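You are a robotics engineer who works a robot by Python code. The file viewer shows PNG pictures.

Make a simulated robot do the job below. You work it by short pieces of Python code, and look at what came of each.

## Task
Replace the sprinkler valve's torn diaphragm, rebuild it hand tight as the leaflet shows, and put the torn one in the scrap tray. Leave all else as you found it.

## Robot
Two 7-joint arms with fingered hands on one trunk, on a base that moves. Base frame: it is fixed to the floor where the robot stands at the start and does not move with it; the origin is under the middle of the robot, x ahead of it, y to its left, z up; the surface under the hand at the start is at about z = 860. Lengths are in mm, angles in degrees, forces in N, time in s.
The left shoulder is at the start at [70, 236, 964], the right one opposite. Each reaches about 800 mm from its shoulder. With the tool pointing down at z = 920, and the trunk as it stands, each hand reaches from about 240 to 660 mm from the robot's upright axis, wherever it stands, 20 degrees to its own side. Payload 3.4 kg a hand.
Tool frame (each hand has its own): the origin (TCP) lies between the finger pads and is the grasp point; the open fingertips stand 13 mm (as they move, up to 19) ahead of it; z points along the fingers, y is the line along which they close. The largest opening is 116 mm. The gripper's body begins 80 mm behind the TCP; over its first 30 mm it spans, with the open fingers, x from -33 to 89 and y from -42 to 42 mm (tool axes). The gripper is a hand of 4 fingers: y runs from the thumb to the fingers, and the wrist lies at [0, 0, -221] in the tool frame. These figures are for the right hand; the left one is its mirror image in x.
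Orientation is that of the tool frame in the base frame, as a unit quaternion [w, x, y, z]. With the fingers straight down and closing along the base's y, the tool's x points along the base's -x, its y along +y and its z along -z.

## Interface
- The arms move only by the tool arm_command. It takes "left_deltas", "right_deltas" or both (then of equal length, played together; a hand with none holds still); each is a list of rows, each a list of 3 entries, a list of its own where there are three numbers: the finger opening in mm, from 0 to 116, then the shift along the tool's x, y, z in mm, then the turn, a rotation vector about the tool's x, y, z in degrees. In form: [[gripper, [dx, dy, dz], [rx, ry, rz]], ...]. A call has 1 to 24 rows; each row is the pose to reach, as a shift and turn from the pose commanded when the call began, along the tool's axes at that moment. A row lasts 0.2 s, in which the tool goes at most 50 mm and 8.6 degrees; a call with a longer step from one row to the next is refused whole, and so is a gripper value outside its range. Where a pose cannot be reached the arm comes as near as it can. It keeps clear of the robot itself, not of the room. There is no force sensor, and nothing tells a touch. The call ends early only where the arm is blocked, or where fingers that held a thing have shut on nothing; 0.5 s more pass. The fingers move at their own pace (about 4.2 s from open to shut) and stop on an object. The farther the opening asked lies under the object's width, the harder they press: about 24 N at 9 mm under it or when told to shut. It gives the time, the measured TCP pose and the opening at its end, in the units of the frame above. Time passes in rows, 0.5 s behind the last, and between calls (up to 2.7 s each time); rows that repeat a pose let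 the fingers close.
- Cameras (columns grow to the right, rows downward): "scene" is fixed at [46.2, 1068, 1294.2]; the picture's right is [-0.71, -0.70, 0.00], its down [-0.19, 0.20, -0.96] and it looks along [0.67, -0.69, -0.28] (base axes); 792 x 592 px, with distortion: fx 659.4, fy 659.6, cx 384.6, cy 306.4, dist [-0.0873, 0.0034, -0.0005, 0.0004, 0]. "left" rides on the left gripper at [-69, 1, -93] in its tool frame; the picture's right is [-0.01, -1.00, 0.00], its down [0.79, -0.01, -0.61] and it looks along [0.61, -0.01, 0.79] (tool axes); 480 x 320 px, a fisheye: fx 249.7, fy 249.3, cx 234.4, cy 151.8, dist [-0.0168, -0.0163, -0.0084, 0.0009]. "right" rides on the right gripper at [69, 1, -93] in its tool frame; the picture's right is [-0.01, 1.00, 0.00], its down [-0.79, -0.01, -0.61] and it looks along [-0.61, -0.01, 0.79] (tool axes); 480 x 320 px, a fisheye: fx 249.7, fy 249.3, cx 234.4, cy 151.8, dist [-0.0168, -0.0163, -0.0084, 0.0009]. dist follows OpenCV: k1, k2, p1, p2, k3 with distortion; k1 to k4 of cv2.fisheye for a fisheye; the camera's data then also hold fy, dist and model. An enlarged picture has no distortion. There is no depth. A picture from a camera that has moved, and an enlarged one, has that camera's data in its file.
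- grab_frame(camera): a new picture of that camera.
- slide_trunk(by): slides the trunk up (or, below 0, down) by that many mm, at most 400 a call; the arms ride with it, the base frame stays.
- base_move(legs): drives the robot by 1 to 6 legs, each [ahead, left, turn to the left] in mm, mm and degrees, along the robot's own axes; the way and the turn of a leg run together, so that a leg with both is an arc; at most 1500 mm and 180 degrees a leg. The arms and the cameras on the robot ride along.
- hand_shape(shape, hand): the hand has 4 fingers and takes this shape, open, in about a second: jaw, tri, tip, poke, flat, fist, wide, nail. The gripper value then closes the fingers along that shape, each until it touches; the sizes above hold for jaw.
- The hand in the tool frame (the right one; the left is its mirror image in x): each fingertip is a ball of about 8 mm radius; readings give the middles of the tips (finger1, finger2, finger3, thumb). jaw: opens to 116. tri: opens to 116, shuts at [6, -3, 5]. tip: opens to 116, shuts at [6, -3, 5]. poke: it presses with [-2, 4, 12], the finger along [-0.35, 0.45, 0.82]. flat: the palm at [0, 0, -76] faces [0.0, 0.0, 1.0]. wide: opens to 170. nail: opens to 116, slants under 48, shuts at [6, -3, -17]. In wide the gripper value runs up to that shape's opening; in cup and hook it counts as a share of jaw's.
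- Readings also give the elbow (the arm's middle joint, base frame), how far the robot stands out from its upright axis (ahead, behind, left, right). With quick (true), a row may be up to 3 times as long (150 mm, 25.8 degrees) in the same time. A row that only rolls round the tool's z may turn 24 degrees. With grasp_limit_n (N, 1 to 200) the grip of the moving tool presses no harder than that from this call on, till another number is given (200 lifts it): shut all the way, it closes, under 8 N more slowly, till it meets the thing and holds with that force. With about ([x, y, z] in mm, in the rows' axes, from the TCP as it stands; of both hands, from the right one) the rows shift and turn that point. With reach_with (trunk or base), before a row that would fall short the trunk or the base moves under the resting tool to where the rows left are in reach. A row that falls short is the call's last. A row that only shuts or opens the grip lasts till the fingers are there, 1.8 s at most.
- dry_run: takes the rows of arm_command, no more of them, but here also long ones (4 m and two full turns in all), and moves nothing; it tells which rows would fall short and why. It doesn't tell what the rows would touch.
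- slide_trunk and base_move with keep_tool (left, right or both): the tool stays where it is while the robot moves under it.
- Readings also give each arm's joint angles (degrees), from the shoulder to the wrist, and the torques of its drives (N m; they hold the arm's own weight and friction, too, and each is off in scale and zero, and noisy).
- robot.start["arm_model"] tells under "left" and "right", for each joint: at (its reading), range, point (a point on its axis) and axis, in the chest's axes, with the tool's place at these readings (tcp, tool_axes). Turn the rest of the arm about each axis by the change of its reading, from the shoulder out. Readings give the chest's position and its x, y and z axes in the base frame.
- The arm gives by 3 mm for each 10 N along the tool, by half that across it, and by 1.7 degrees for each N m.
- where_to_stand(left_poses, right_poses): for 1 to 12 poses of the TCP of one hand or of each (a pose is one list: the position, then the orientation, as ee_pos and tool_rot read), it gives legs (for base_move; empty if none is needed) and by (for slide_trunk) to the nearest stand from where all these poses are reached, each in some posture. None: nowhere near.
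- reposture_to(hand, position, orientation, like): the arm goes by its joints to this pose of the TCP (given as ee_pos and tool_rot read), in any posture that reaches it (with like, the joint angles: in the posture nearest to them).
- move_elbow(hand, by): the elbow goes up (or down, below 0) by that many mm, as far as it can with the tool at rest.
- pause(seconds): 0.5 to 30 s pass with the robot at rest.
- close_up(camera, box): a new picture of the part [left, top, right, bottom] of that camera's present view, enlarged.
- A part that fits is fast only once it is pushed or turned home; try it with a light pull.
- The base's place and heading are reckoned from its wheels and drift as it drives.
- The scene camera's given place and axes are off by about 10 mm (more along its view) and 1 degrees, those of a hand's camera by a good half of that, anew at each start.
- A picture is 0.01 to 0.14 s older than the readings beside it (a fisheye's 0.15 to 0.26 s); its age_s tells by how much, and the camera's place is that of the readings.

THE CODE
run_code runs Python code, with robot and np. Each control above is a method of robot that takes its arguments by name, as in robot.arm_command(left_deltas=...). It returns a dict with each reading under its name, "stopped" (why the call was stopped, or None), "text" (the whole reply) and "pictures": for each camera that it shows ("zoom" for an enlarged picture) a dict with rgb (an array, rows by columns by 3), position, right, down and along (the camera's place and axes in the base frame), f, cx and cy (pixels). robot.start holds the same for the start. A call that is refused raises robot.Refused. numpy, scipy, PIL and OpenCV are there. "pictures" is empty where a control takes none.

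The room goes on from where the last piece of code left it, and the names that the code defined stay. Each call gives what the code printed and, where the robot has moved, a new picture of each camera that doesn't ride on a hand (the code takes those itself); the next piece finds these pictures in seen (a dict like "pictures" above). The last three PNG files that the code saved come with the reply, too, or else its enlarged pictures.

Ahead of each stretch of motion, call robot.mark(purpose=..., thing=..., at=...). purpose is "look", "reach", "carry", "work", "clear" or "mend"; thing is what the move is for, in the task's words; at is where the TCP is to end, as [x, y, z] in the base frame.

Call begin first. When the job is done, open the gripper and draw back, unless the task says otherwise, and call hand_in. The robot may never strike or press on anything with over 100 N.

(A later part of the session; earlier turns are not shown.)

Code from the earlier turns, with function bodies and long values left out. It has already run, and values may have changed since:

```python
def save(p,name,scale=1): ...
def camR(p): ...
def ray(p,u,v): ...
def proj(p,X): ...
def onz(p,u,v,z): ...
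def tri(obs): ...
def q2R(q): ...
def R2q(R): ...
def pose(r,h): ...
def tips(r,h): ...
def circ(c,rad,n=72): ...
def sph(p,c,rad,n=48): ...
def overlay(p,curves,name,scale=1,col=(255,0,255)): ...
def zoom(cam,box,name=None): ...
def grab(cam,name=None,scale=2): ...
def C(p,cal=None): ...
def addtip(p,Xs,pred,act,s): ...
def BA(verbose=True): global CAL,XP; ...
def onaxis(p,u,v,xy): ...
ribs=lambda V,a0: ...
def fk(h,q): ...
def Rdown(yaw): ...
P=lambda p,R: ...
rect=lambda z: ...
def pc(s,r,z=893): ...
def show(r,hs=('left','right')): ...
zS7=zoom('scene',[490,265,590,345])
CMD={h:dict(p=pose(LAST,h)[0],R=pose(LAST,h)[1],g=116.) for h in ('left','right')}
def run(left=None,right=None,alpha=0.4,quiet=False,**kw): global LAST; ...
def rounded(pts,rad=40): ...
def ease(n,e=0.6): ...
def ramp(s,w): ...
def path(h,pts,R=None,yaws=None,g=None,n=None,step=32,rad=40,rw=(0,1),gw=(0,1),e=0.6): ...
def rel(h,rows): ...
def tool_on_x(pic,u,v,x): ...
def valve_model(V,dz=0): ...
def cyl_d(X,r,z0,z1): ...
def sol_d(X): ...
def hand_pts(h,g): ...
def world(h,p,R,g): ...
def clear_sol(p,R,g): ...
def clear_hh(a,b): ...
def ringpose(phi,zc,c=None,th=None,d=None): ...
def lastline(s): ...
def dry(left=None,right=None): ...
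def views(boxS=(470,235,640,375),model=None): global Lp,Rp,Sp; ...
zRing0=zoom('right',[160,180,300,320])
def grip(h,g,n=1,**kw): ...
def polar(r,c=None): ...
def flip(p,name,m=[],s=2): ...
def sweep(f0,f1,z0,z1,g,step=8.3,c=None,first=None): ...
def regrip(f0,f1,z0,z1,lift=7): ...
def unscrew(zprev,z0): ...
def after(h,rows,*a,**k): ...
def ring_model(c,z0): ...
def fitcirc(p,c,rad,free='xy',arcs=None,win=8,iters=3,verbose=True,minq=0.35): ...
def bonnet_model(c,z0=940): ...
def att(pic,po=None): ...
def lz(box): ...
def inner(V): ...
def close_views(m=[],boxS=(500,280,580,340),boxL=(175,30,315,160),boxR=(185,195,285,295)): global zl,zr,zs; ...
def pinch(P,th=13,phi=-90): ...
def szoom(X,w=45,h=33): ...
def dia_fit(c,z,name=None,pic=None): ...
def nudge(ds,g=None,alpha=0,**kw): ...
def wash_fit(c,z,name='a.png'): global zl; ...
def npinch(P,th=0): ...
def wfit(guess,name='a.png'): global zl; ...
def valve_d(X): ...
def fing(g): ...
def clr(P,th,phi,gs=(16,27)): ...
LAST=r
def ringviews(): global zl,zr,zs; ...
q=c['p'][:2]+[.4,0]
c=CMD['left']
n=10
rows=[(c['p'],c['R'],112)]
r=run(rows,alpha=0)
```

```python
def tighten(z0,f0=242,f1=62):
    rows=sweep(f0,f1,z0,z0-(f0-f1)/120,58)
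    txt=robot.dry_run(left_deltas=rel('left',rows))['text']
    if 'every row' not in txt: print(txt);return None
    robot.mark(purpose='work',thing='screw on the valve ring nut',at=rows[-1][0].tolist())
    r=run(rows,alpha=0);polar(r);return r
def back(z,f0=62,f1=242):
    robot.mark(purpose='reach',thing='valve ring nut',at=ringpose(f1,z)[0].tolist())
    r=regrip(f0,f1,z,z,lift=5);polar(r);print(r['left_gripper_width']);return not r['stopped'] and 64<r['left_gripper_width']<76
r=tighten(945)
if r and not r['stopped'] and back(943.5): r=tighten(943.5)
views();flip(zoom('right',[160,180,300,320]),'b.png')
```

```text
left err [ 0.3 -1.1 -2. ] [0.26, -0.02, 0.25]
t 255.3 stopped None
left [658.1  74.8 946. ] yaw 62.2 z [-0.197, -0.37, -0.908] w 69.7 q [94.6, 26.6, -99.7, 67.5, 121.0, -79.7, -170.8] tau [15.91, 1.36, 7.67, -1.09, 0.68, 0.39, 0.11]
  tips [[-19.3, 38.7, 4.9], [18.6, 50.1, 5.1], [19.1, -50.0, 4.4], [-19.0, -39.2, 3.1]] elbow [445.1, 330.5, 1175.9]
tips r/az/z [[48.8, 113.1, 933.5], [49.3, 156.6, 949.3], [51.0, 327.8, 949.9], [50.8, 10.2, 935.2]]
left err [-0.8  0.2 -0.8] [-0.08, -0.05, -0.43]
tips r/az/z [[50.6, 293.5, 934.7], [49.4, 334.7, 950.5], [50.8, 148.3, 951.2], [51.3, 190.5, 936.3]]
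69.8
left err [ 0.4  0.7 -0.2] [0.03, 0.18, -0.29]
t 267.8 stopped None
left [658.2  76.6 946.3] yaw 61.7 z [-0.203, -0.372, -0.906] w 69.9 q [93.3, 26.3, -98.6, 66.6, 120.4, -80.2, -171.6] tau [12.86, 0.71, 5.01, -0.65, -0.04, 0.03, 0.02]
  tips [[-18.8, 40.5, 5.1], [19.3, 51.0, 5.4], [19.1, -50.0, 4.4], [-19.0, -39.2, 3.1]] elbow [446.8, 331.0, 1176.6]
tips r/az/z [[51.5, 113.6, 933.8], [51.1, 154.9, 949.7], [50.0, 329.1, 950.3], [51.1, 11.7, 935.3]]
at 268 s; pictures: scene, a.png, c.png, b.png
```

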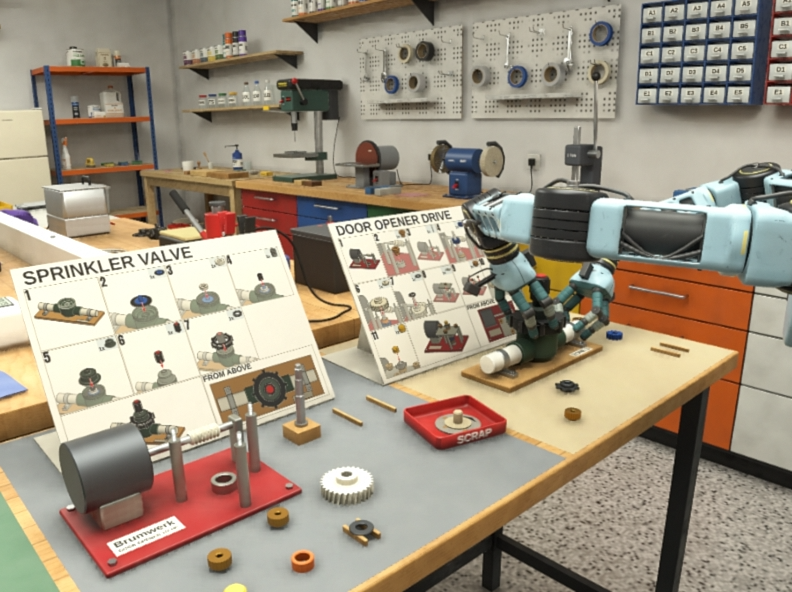

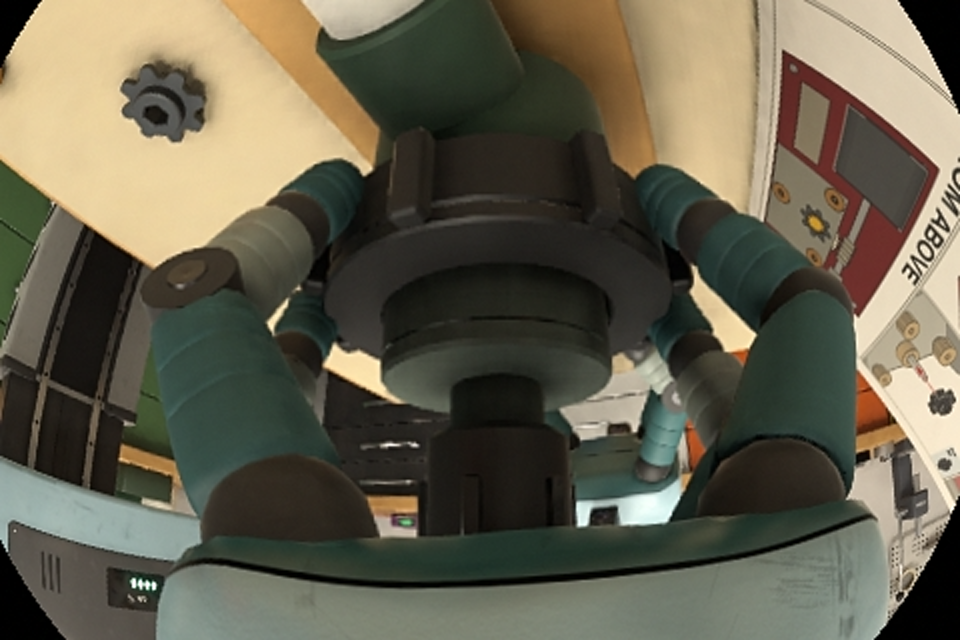

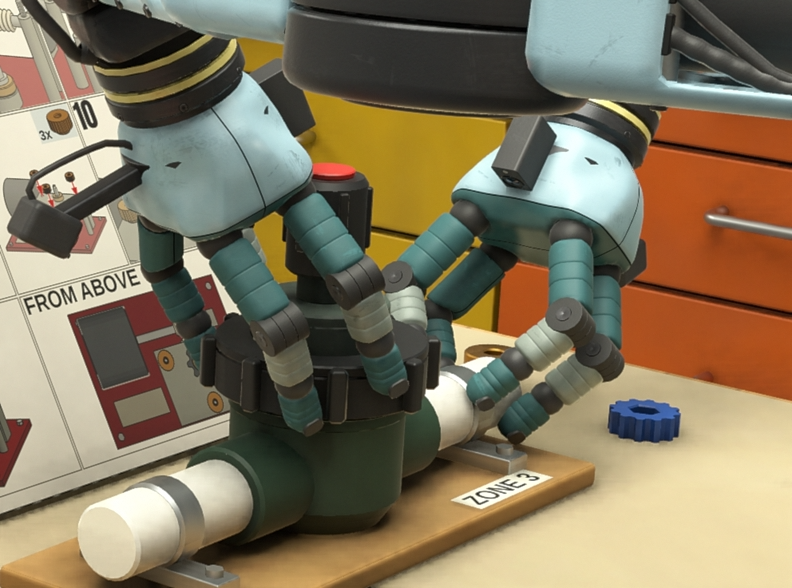

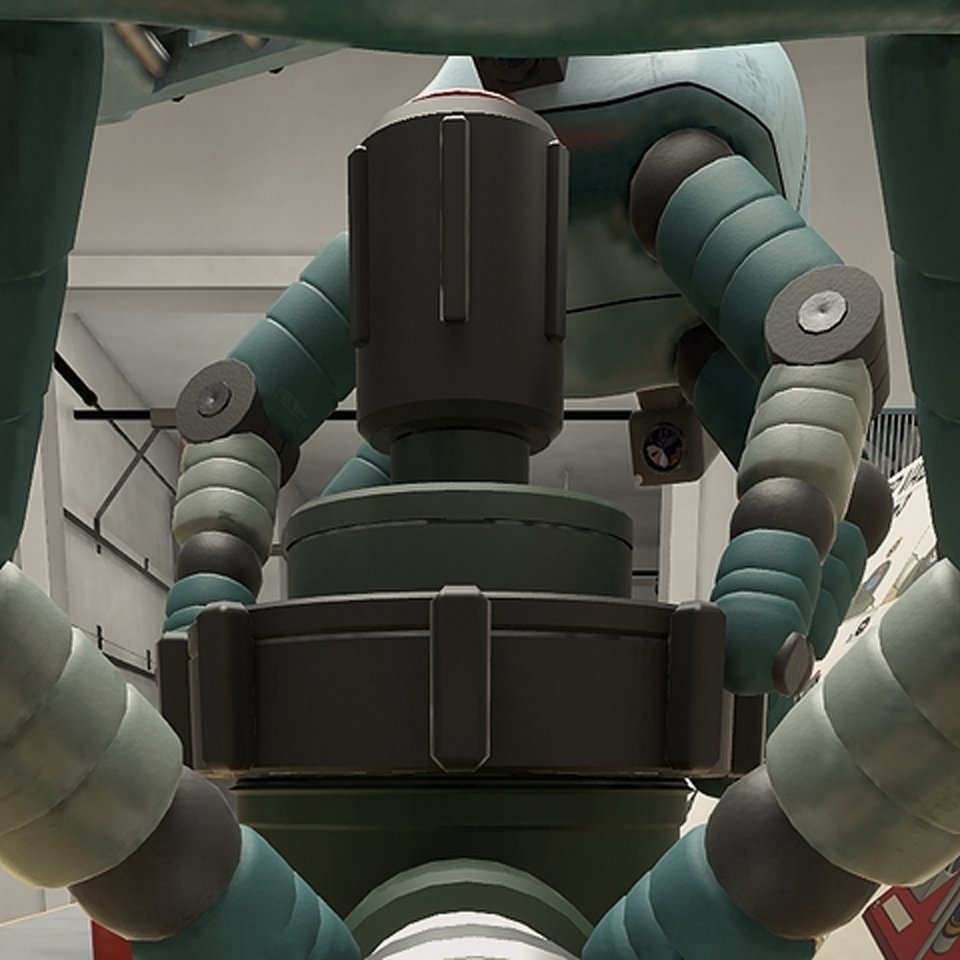

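```python
r=None
if back(941.5): r=tighten(941.5)
if r and not r['stopped'] and back(940): r=tighten(940)
views();zT=zoom('right',[160,180,300,320]);flip(zT,'b.png')
```

```text
left err [ 0.8 -0.6 -0.1] [-0.02, -0.04, -0.16]
tips r/az/z [[51.3, 293.6, 933.6], [51.9, 334.7, 949.1], [49.8, 147.8, 949.6], [49.9, 191.9, 935.0]]
69.9
left err [ 1.  -0.1 -0.2] [0.09, 0.08, -0.28]
t 280.3 stopped None
left [658.8  75.8 944.3] yaw 61.7 z [-0.202, -0.371, -0.907] w 69.8 q [94.2, 26.3, -99.8, 66.7, 121.4, -79.9, -172.0] tau [13.84, 1.54, 5.98, -2.04, -0.21, 0.28, -0.06]
  tips [[-19.2, 39.3, 4.6], [18.4, 50.8, 5.1], [19.5, -50.7, 5.0], [-19.0, -39.2, 3.1]] elbow [448.3, 331.1, 1173.4]
tips r/az/z [[50.0, 112.0, 932.1], [50.0, 154.4, 947.5], [51.7, 328.1, 947.9], [51.5, 10.7, 933.4]]
left err [-0.5  1.  -0.3] [-0.35, -0.01, 0.07]
tips r/az/z [[49.6, 293.9, 931.7], [50.5, 336.0, 948.0], [51.1, 148.6, 947.2], [51.0, 190.1, 933.3]]
70.4
left err [ 0.4 -0.6  1.1] [0.27, 0.09, -0.04]
t 293.0 stopped None
left [658.2  75.3 944.1] yaw 62.0 z [-0.2, -0.369, -0.908] w 69.7 q [94.2, 26.3, -100.5, 66.9, 121.5, -79.0, -171.8] tau [12.39, 2.37, 5.18, -1.25, -0.22, -0.08, -0.12]
  tips [[-19.1, 39.9, 5.1], [20.0, 50.1, 5.4], [18.2, -50.0, 4.9], [-19.0, -39.2, 3.1]] elbow [451.0, 331.7, 1177.9]
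tips r/az/z [[50.0, 113.7, 931.6], [49.6, 157.3, 947.8], [50.8, 328.8, 947.1], [50.9, 10.5, 933.2]]
at 293 s; pictures: scene, a.png, c.png, b.png
```

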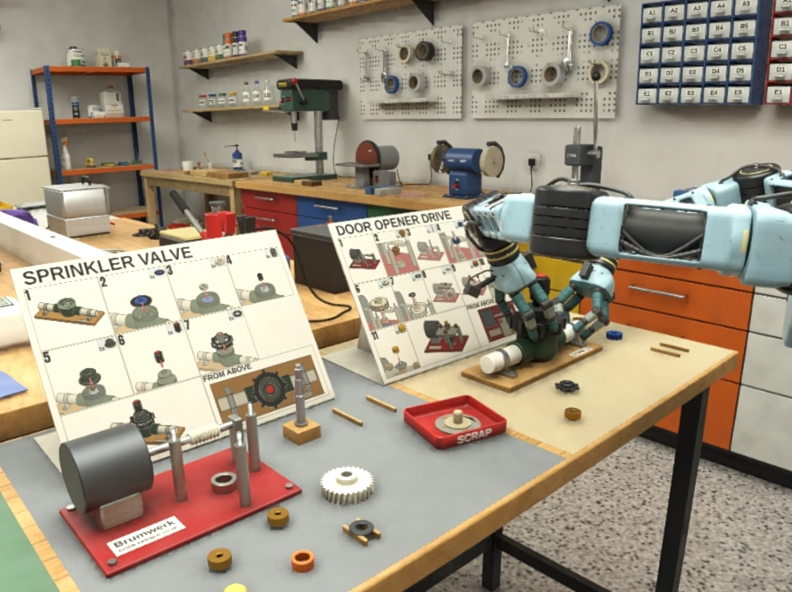

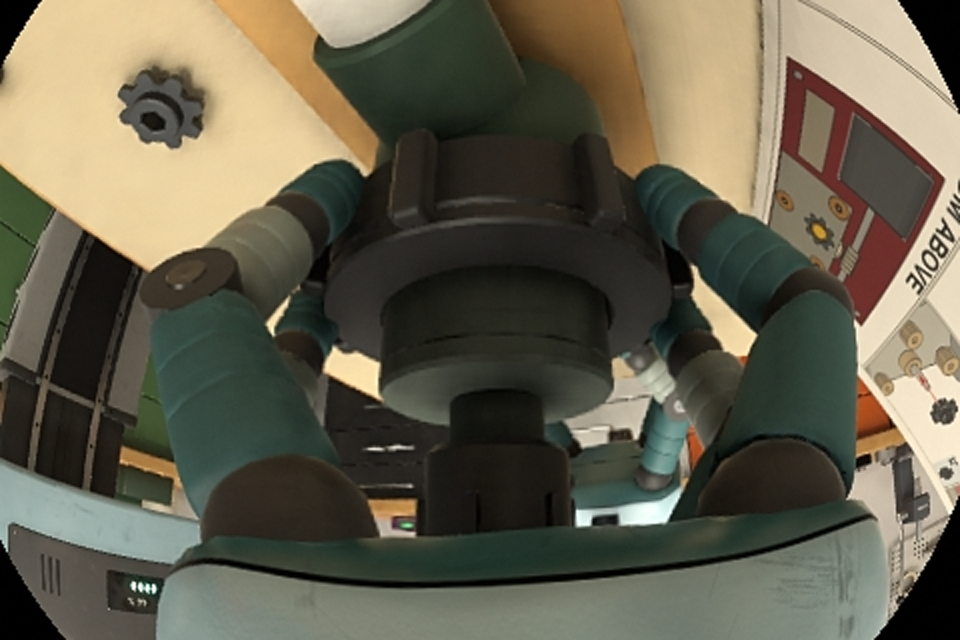

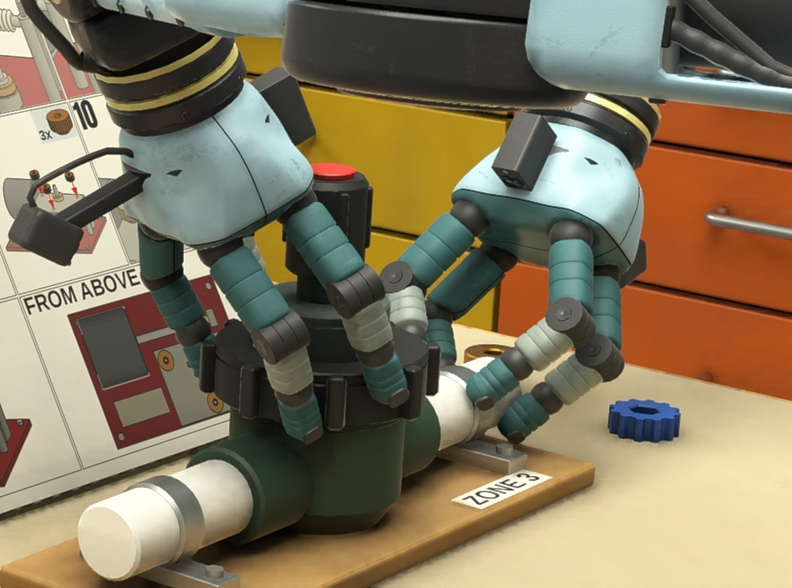

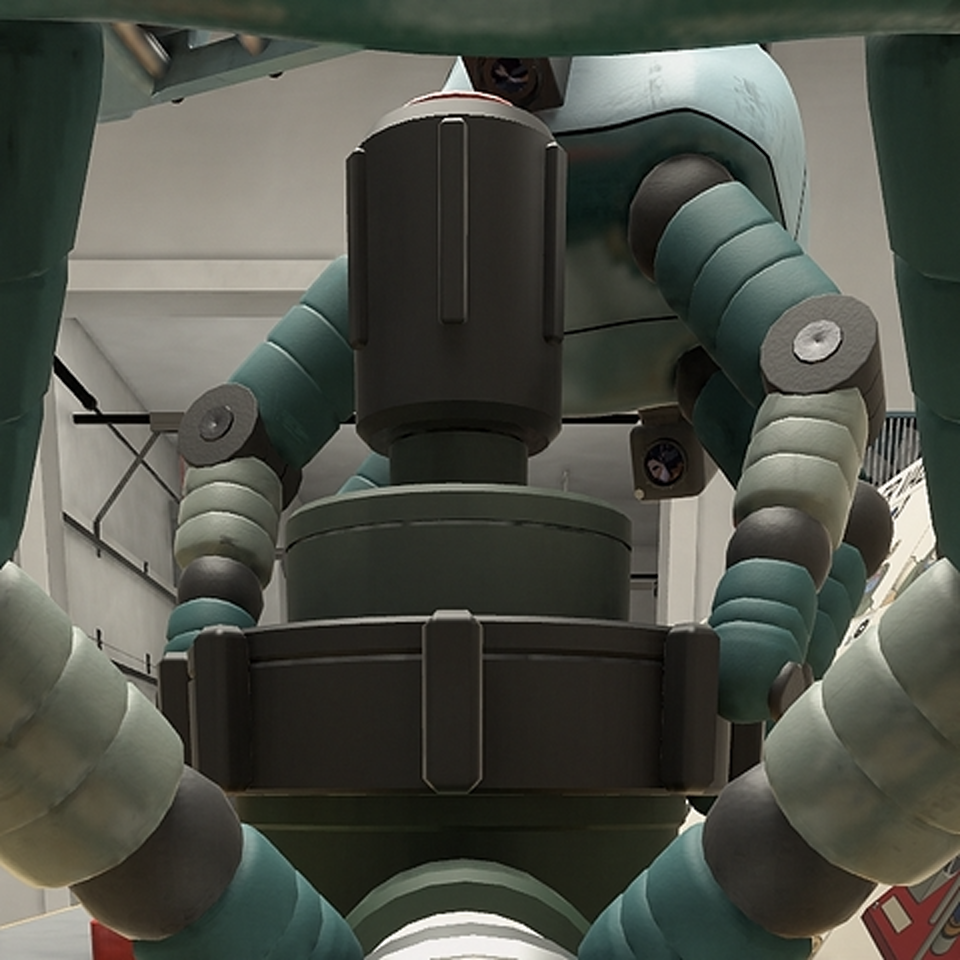

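```python
r=None
if back(938.5): r=tighten(938.5,242,110)
PHI=110;ZC=937.4
def tq(r): return r['left_joint torques'][6]-0.09
def step(d):
    global PHI,ZC
    r=run(sweep(PHI,PHI-d,ZC,ZC-d/150,58),alpha=0,quiet=True);PHI-=d;ZC-=d/150
    print('phi',PHI,'tau7 %.2f'%tq(r),'tipx',[t[0] for t in r['left_fingertips']]);return r
while r and not r['stopped'] and tq(r)>-0.3 and PHI>=70: r=step(8)
views();zT=zoom('right',[160,180,300,320]);flip(zT,'b.png')
```

```text
left err [-0.  -0.1 -0.3] [-0.01, -0.09, 0.05]
tips r/az/z [[50.7, 293.9, 930.1], [50.3, 336.9, 946.3], [50.1, 149.3, 945.9], [50.5, 191.0, 931.4]]
70.9
left err [ 0.  -0.8 -0.9] [0.17, 0.17, -0.17]
t 304.3 stopped None
left [644.7  76.  941. ] yaw 109.8 z [0.141, -0.395, -0.908] w 70.8 q [104.4, 39.8, -111.3, 97.3, 107.8, -53.1, -109.2] tau [11.23, 0.71, 6.4, -1.42, 0.1, -0.27, -0.01]
  tips [[-19.1, 39.9, 5.1], [20.0, 50.1, 5.4], [18.2, -50.0, 4.9], [-18.9, -39.3, 3.6]] elbow [413.3, 389.4, 1209.4]
tips r/az/z [[50.5, 162.7, 928.4], [50.7, 205.6, 944.6], [49.8, 16.1, 944.1], [49.8, 58.3, 929.7]]
left err [-0.6 -1.8  0.1] [0.29, -0.02, 0.15]
phi 102 tau7 -0.21 tipx [-19.1, 20.0, 18.2, -18.9]
left err [-0.9 -0.7 -0.7] [0.07, 0.01, 0.15]
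phi 94 tau7 -0.30 tipx [-19.1, 20.0, 18.2, -18.9]
at 306 s; pictures: scene, a.png, c.png, b.png
```

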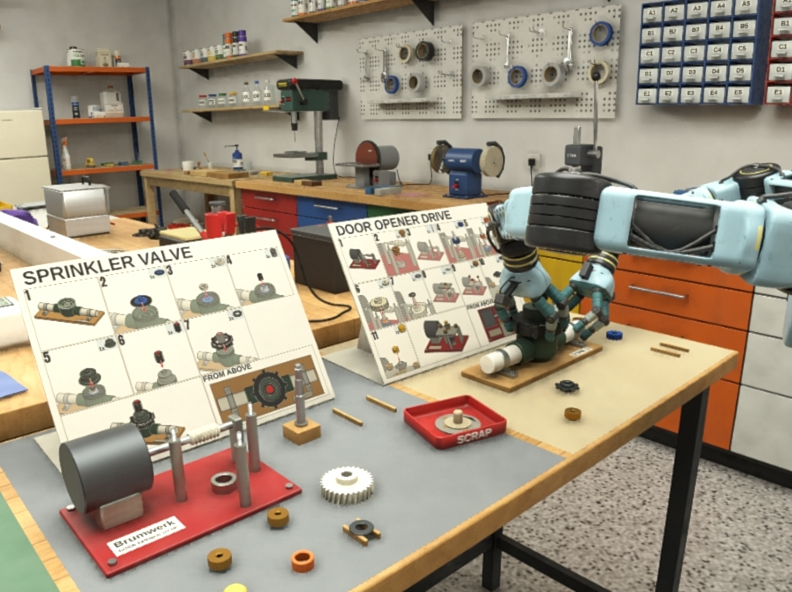

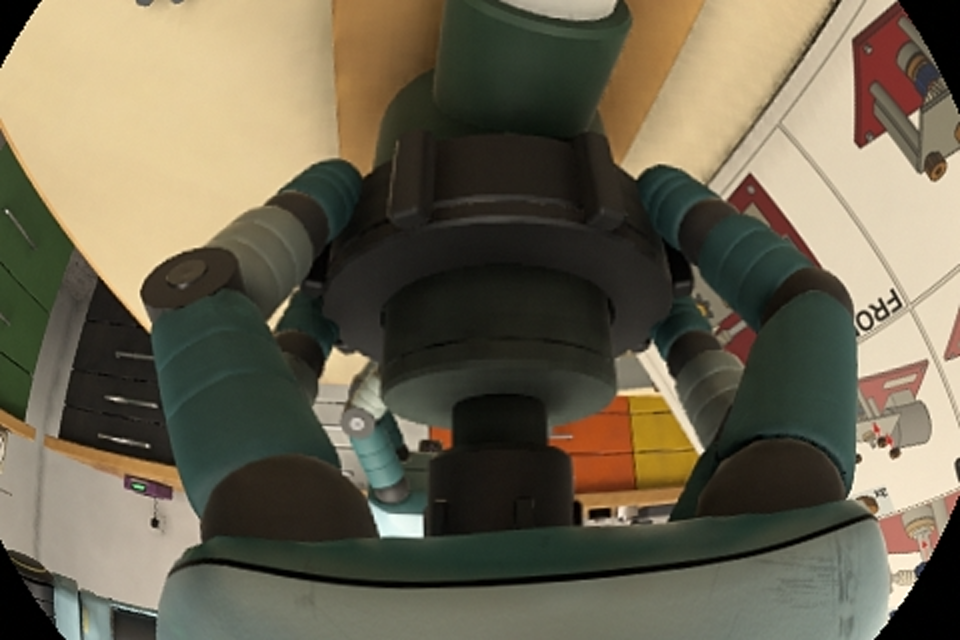

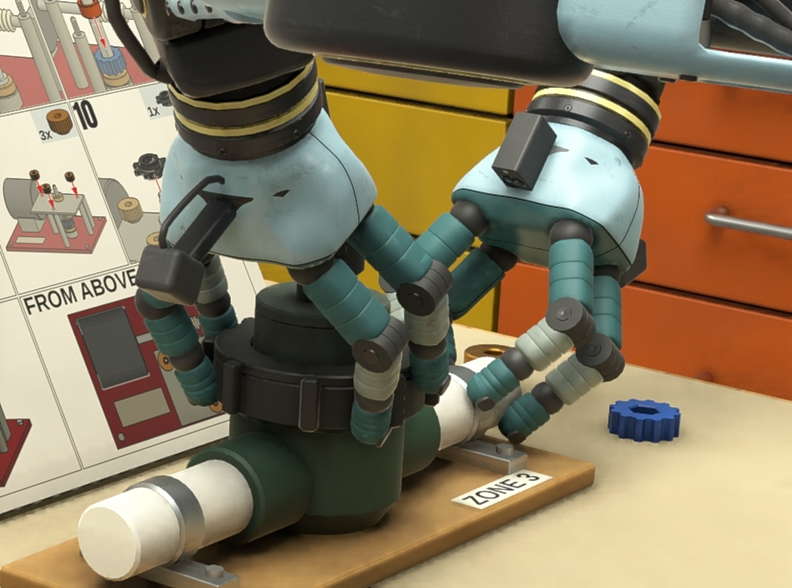

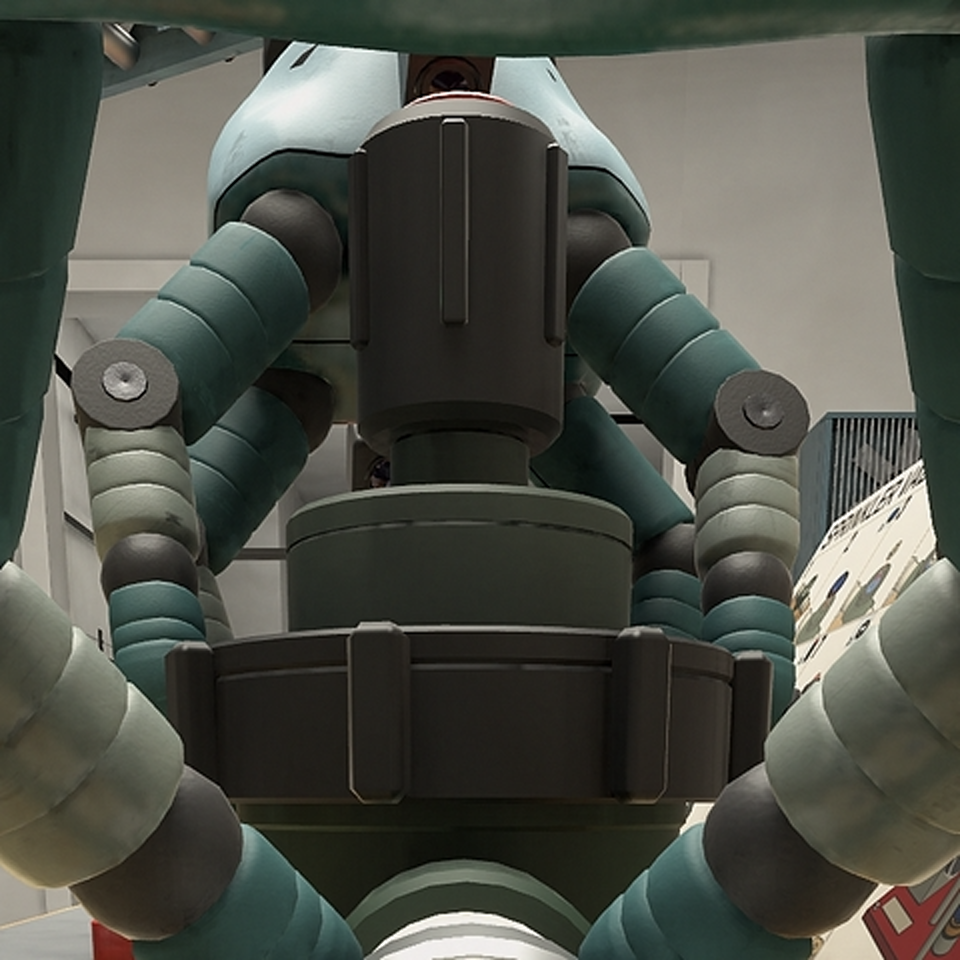

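```python
print(PHI,ZC)
flip(zoom('right',[160,180,300,320]),'b.png')
flip(zRing0,'a.png')
save(zoom('scene',[490,265,590,345]),'c.png',1)
```

```text
94 937.2933333333334
at 306 s; pictures: b.png, a.png, c.png
```

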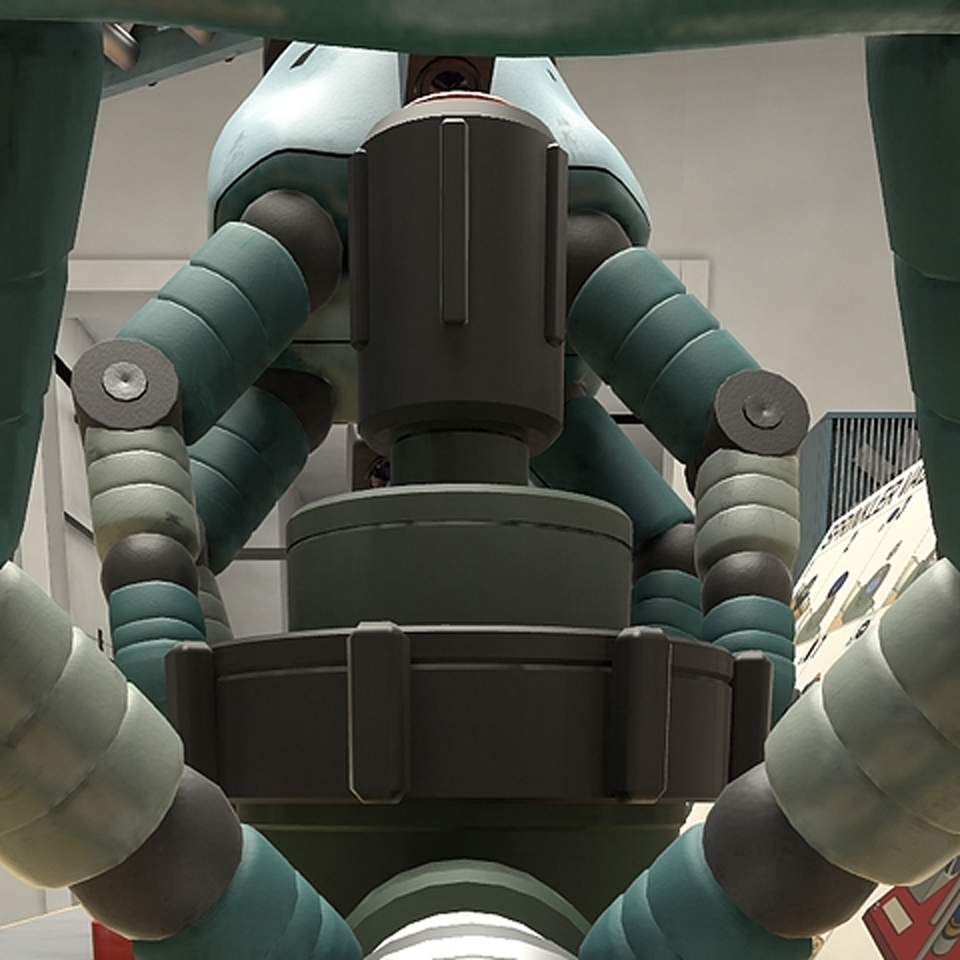

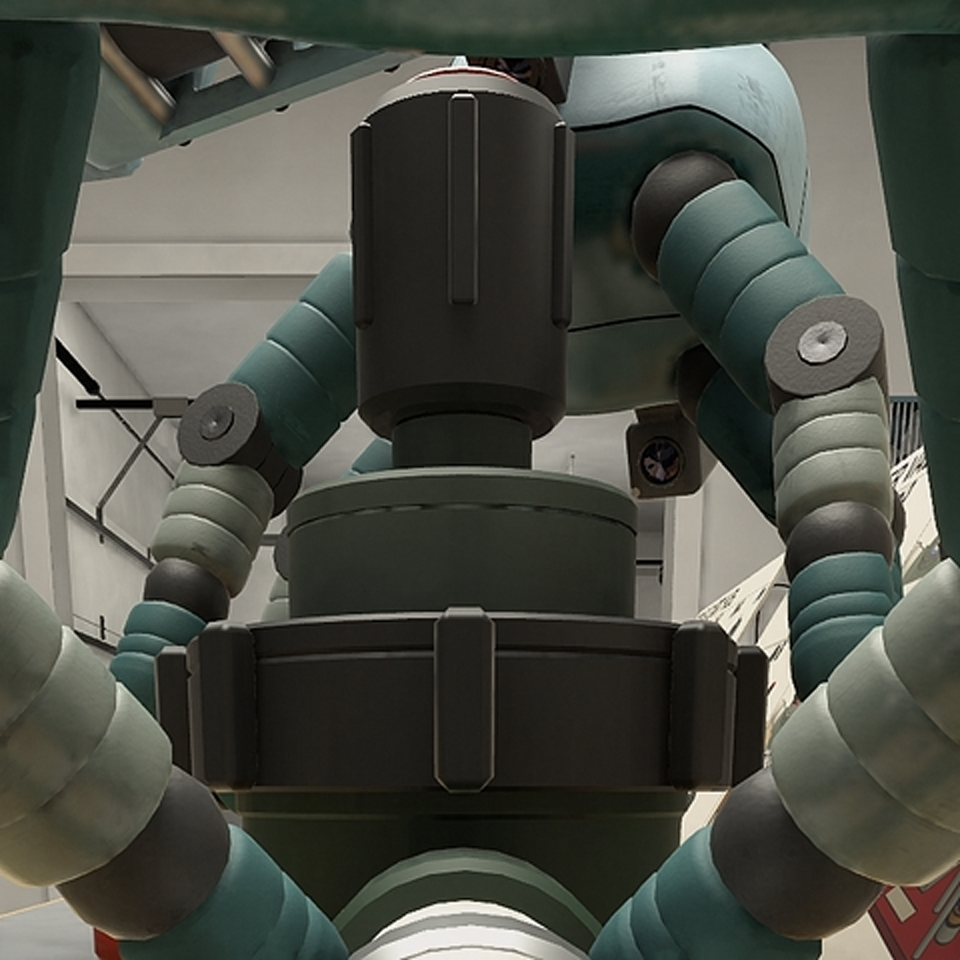

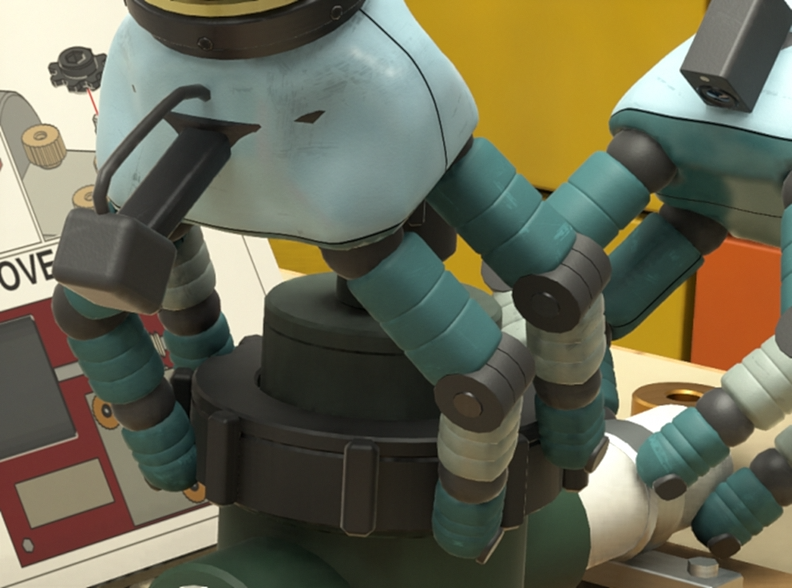

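```python
robot.mark(purpose='work',thing='tighten the valve ring nut hand tight',at=ringpose(70,ZC)[0].tolist())
for i in range(3):
    r=step(8)
    if r['stopped'] or tq(r)<-0.9: break
print(r['left_joint torques'],r['left_gripper_width'])
flip(zoom('right',[160,180,300,320]),'b.png')
```

```text
left err [-0.  -0.9 -0.4] [0.25, -0.09, 0.28]
phi 86 tau7 -0.43 tipx [-19.1, 20.0, 18.2, -19.5]
left err [-0.6 -0.2 -0.8] [0.15, 0.09, 1.59]
phi 78 tau7 -0.88 tipx [-19.1, 20.0, 18.2, -19.5]
left err [-0.5  3.4 -0.3] [0.33, 0.01, 3.41]
phi 70 tau7 -1.79 tipx [-19.1, 20.0, 19.0, -19.7]
[13.45, -1.6, 6.83, 0.26, -0.21, 1.06, -1.7] 65.8
at 309 s; pictures: scene, b.png
```

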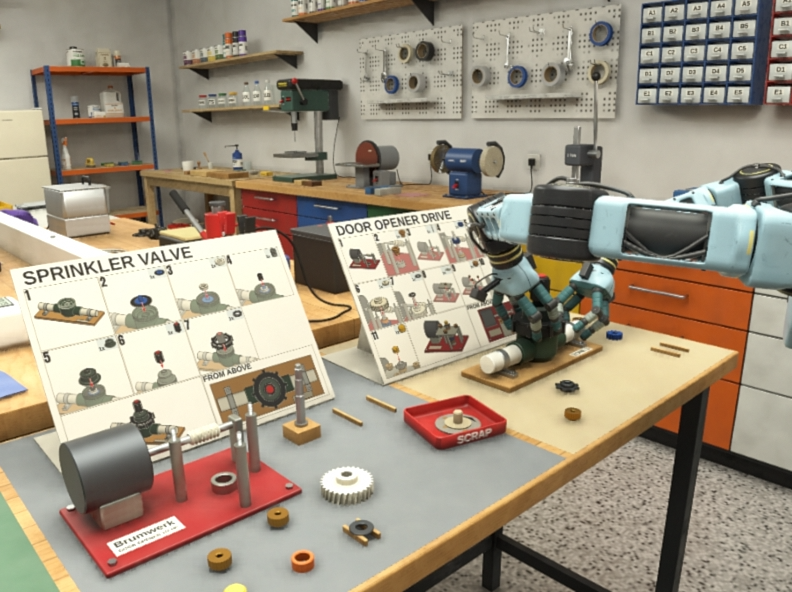

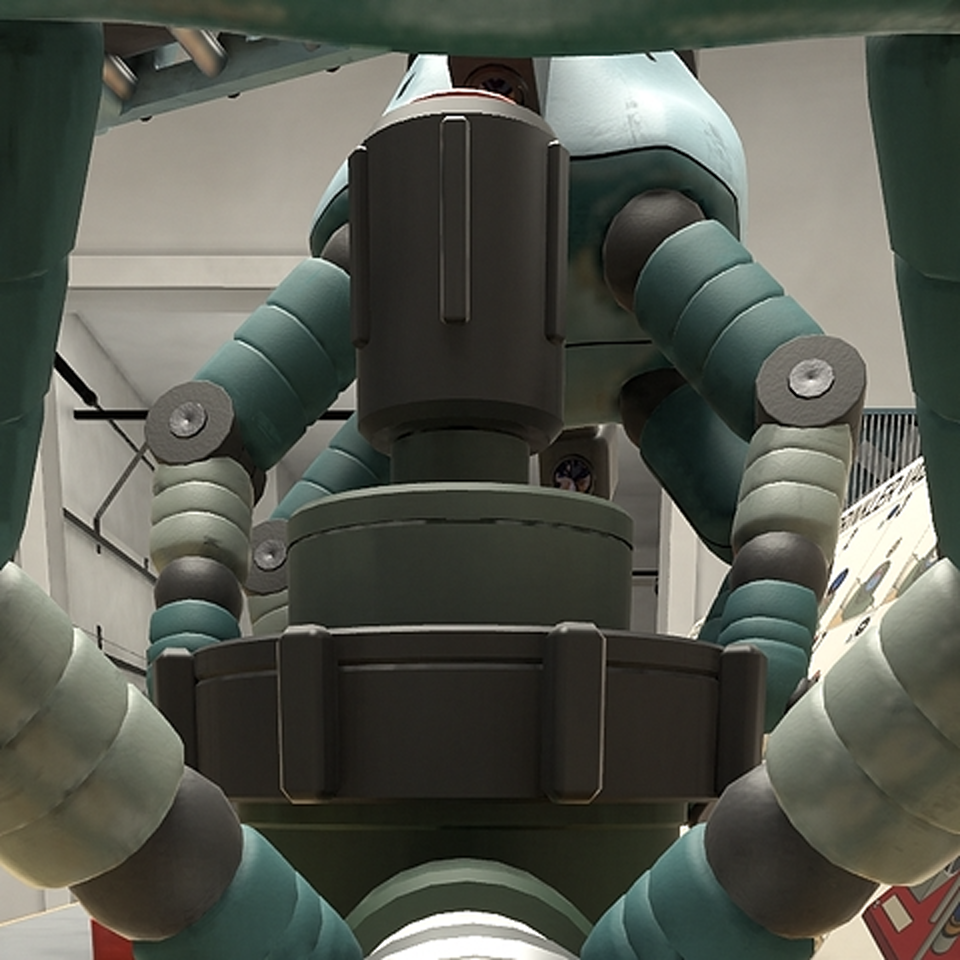

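```python
save(zoom('scene',[10,225,340,470]),'a.png',1.5)
save(zoom('scene',[190,320,340,430]),'c.png',1)
print(CMD)
print(robot.start['text'][:1500])
print(LAST['text'])
c=CMD['left']
for dz in range(0,130,10):
    print(dz, round(clear_sol(c['p']+[0,0,dz],c['R'],112),1), round(clear_sol(c['p']-dz*c['R'][:,2],c['R'],112),1))
```

```text
{'left': {'p': array([655.7,  76.8, 941.7]), 'R': array([[-0.3, -0.9, -0.1],
       [-0.9,  0.3, -0.4],
       [ 0.4,  0. , -0.9]]), 'g': 58}, 'right': {'p': array([642.9, -59.9, 899.9]), 'R': array([[-0. , -1. ,  0. ],
       [-0.8,  0.1,  0.6],
       [-0.6,  0. , -0.8]]), 'g': 10}}
t: 0.0
left_ee_pos: [449.5, 289.9, 1099.3]
left_tool_rot: [-0.001, 0.0, 1.0, -0.001]
left_gripper_width: 115.9
left_shape: jaw
left_fingertips: [[-18.6, 65.7, 5.5], [18.8, 66.0, 5.1], [18.1, -66.0, 5.1], [-18.7, -65.8, 5.4]]
left_joint angles: [154.4, 32.6, -130.6, 62.6, 134.6, -115.2, 110.8]
left_joint torques: [8.29, -3.29, 3.73, -2.99, 0.12, 0.09, 0.08]
left_elbow: [193.4, 366.2, 1176.5]
right_ee_pos: [463.7, -163.7, 1124.5]
right_tool_rot: [0.0, 0.0, 1.0, 0.0]
right_gripper_width: 115.8
right_shape: jaw
right_fingertips: [[19.0, 65.2, 5.3], [-18.6, 65.6, 5.0], [-19.3, -65.8, 4.9], [19.7, -66.0, 4.8]]
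right_joint angles: [152.0, 10.3, -135.2, 47.3, -29.4, 115.1, 115.4]
right_joint torques: [9.73, 0.69, 1.77, -3.86, 0.06, 0.12, 0.14]
right_elbow: [213.4, -265.9, 1191.4]
trunk travel left (down, up): [-471.0, 469.0]
robot x, y, heading: [1.5, 0.7, 0.1]
stands out: [546.0, 263.0, 439.0, 340.0]
chest position: [2.0, -0.2, 963.8]
chest axes: [[1.0, 0.0, -0.0025], [0.0, 1.0, -0.0005], [0.0025, 0.0005, 1.0]]
t: 308.6
left_ee_pos: [655.2, 80.2, 941.4]
left_tool_rot: [-0.172, -0.584, 0.783, -0.127]
left_gripper_width: 65.8
left_shape: jaw
left_fingertips: [[-19.1, 38.2, 5.0], [20.0, 50.1, 5.4], [19.0, -49.5, 3.9], [-19.7, -34.8, 3.8]]
left_joint angles: [95.5, 31.0, -101.9, 74.4, 120.2, -72.6, -159.1]
left_joint torques: [13.45, -1.6, 6.83, 0.26, -0.21, 1.06, -1.7]
left_elbow: [439.9, 352.0, 1181.3]
right_ee_pos: [642.3, -60.6, 902.0]
right_tool_rot: [0.243, -0.648, 0.685, 0.23]
right_gripper_width: 27.8
right_shape: jaw
right_fingertips: [[19.2, 18.3, 2.5], [-19.0, 17.5, 3.9], [-18.8, -18.9, 3.8], [17.7, -20.4, 3.0]]
right_joint angles: [93.3, 40.5, -110.0, 89.0, -53.2, 45.4, 32.3]
right_joint torques: [12.68, -0.55, 7.36, 0.41, 0.48, 0.31, 0.07]
right_elbow: [416.8, -394.1, 1165.4]
left joints allow a turn about the tool's z of: [10.0, -350.0]
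trunk travel left (down, up): [-668.0, 272.0]
robot x, y, heading: [119.8, 0.1, -0.0]
stands out: [616.0, 263.0, 424.0, 467.0]
chest position: [123.1, -0.2, 1162.4]
chest axes: [[1.0, -0.0021, -0.0027], [0.0021, 1.0, 0.0002], [0.0027, -0.0002, 1.0]]
0 4.1 4.1
10 11.5 13.4
20 16.2 21.3
30 21.0 27.3
40 26.6 29.7
50 32.6 34.2
60 35.9 40.2
70 36.1 41.7
80 36.6 43.4
90 37.9 45.4
100 41.3 48.7
110 45.8 53.4
120 49.4 59.2
at 309 s; pictures: a.png, c.png
```

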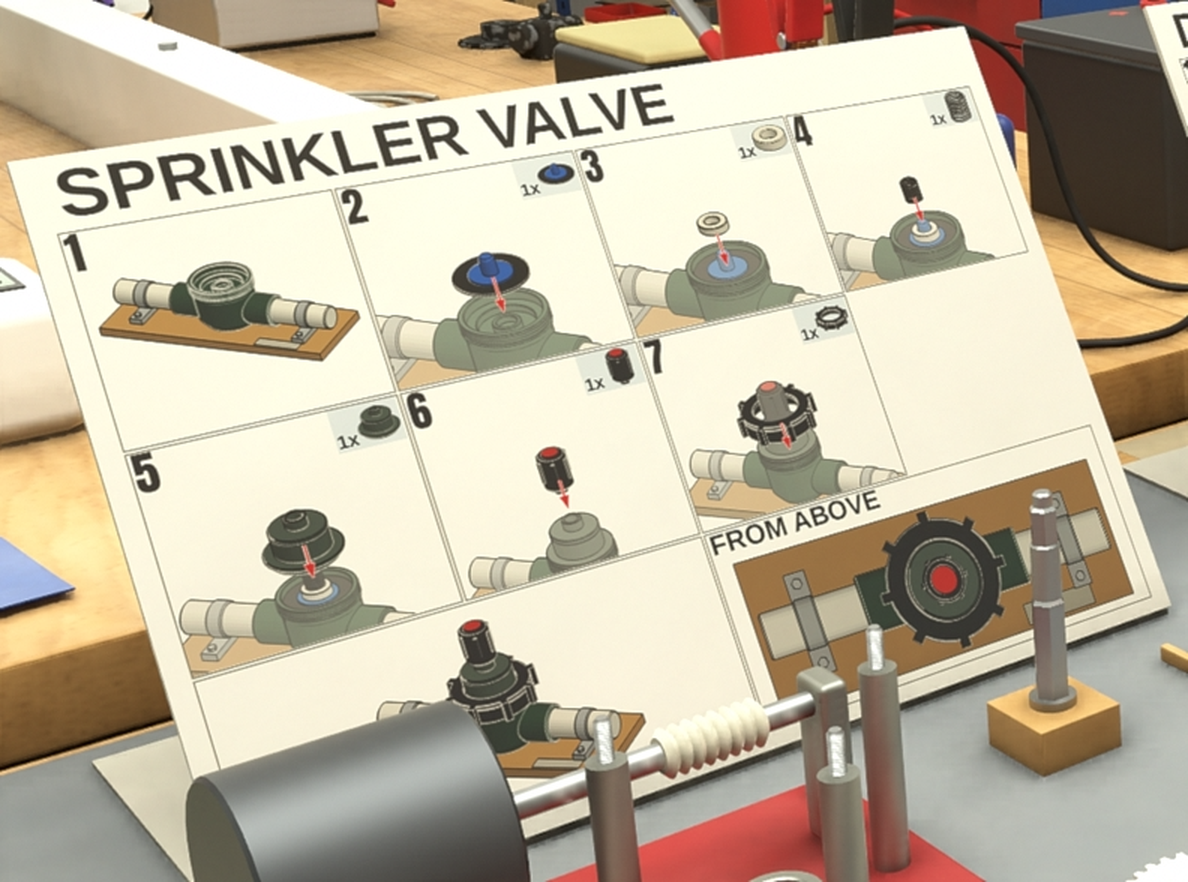

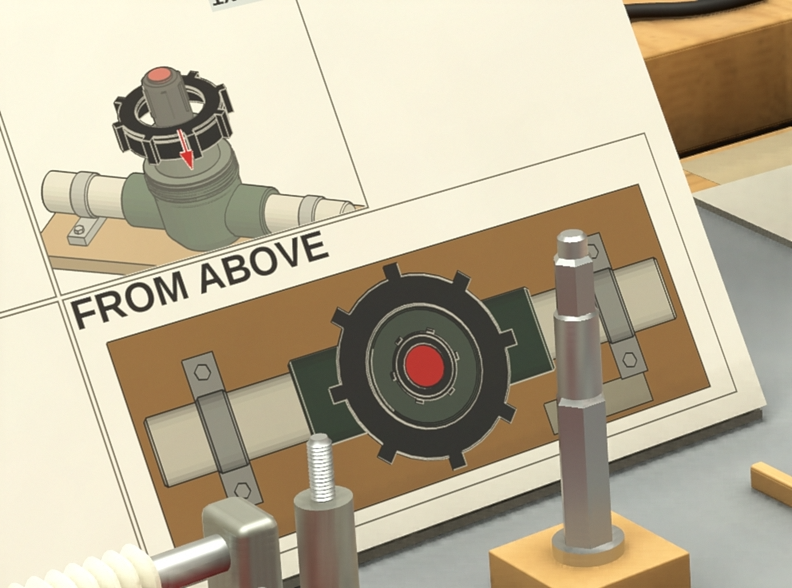

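```python
robot.mark(purpose='clear',thing='valve ring nut',at=[560,250,1120])
c=CMD['left']
r=run([(c['p'],c['R'],112)],alpha=0,quiet=True)
print(r['left_gripper_width'],r['left_fingertips'],tq(r))
flip(zoom('right',[160,180,300,320]),'b.png')
cl=CMD['left'];cr=CMD['right']
L=path('left',[cl['p']-140*cl['R'][:,2],np.array([560,250,1120.])],R=Rdown(90),n=11,rw=(0.4,1))
R0=[(cr['p'],cr['R'],64)]
Rr=after('right',R0,[cr['p']-110*cr['R'][:,2],np.array([560,-220,1080.])],n=11)
L=[(cl['p'],cl['R'],112)]+L
print([round(clear_sol(*x)) for x in L]);print([round(clear_hh(a,b)) for a,b in zip(L,Rr)])
dry(L,Rr)
```

```text
left err [ 1.1 -0.4  0.5] [-0.03, 0.07, -0.03]
111.5 [[-18.7, 64.7, 3.3], [19.1, 64.3, 5.0], [18.9, -63.1, 3.9], [-18.5, -64.0, 4.5]] -0.03
[4, 18, 29, 41, 48, 64, 77, 92, 113, 135, 154, 169]
[76, 90, 111, 138, 170, 209, 253, 295, 335, 370, 399, 415]
['every row is in reach']
at 310 s; pictures: scene, b.png
```

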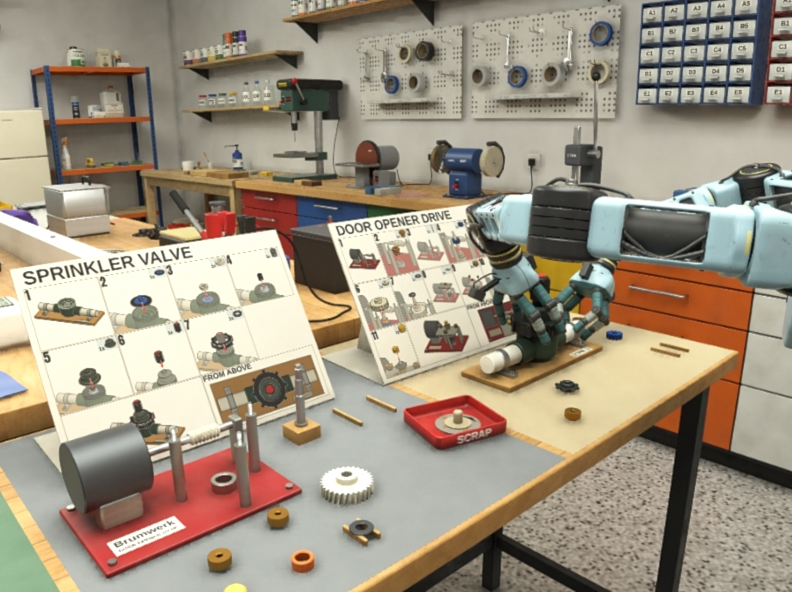

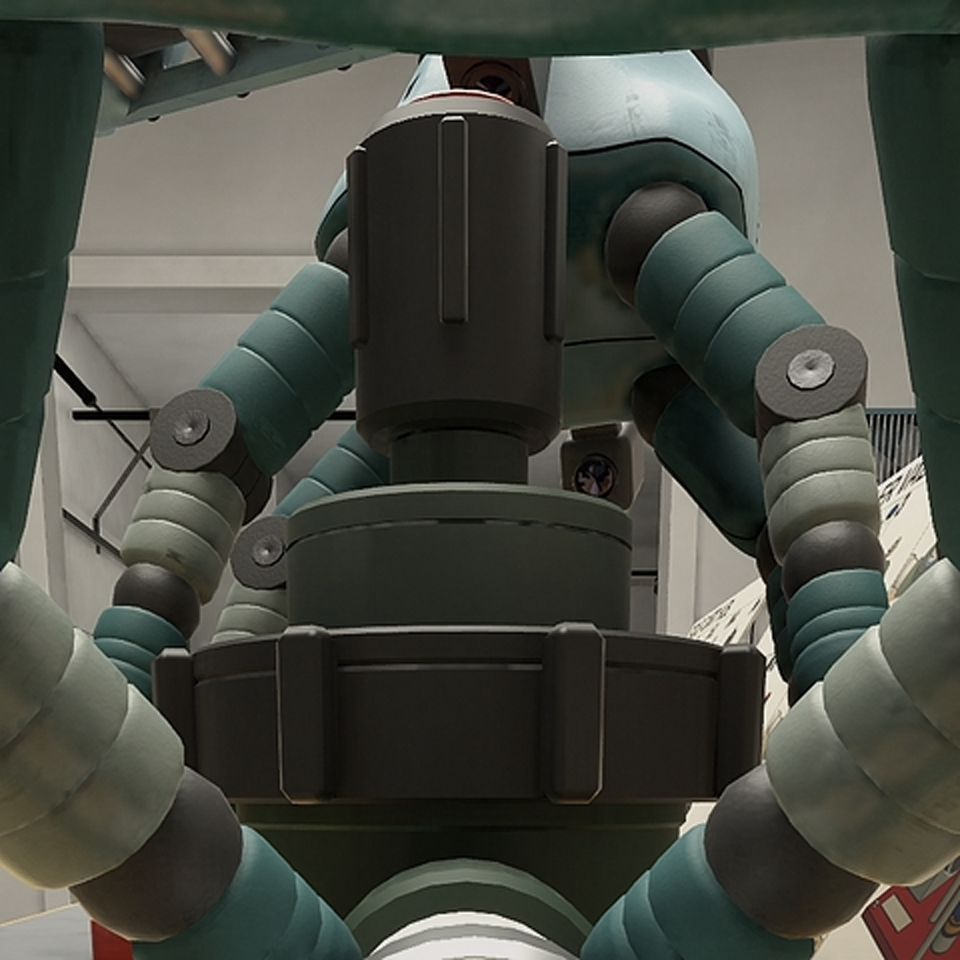

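```python
robot.mark(purpose='clear',thing='sprinkler valve',at=[560,250,1120])
Rr=after('right',R0,[cr['p']-110*cr['R'][:,2],np.array([560,-220,1080.])],n=11,g=110,gw=(0.2,1))
r=run(L,Rr,alpha=0)
save(zoom('scene',[490,265,590,345]),'a.png',1)
save(zS7,'b.png',1)
save(zoom('scene',[390,260,700,470]),'c.png',1.5)
```

```text
left err [-1.4 -0.2  2.1] [0.08, -0.08, 0.0]
right err [ 0.7 -1.1  1.1] [-0.03, -0.1, -0.0]
t 314.8 stopped None
left [ 558.6  249.8 1122.1] yaw 90.0 z [0.001, 0.001, -1.0] w 111.5 q [127.9, 55.5, -104.2, 101.9, 114.2, -102.6, -133.5] tau [8.29, -2.34, 5.86, -1.76, 0.02, 0.06, 0.09]
  tips [[-18.7, 64.7, 3.3], [19.1, 64.3, 5.0], [18.9, -63.1, 3.9], [-18.5, -64.0, 4.5]] elbow [336.4, 444.9, 1262.3]
right [ 560.7 -221.1 1081.1] yaw 86.8 z [0.036, 0.614, -0.788] w 110.4 q [117.2, 74.1, -104.3, 106.5, -48.7, 77.1, 34.3] tau [7.62, -3.48, 6.53, -1.06, 0.38, -0.28, 0.1]
  tips [[18.9, 63.3, 4.4], [-19.0, 62.5, 4.4], [-19.0, -63.4, 5.3], [18.9, -62.1, 5.3]] elbow [280.5, -491.9, 1200.5]
at 315 s; pictures: scene, a.png, b.png, c.png
```

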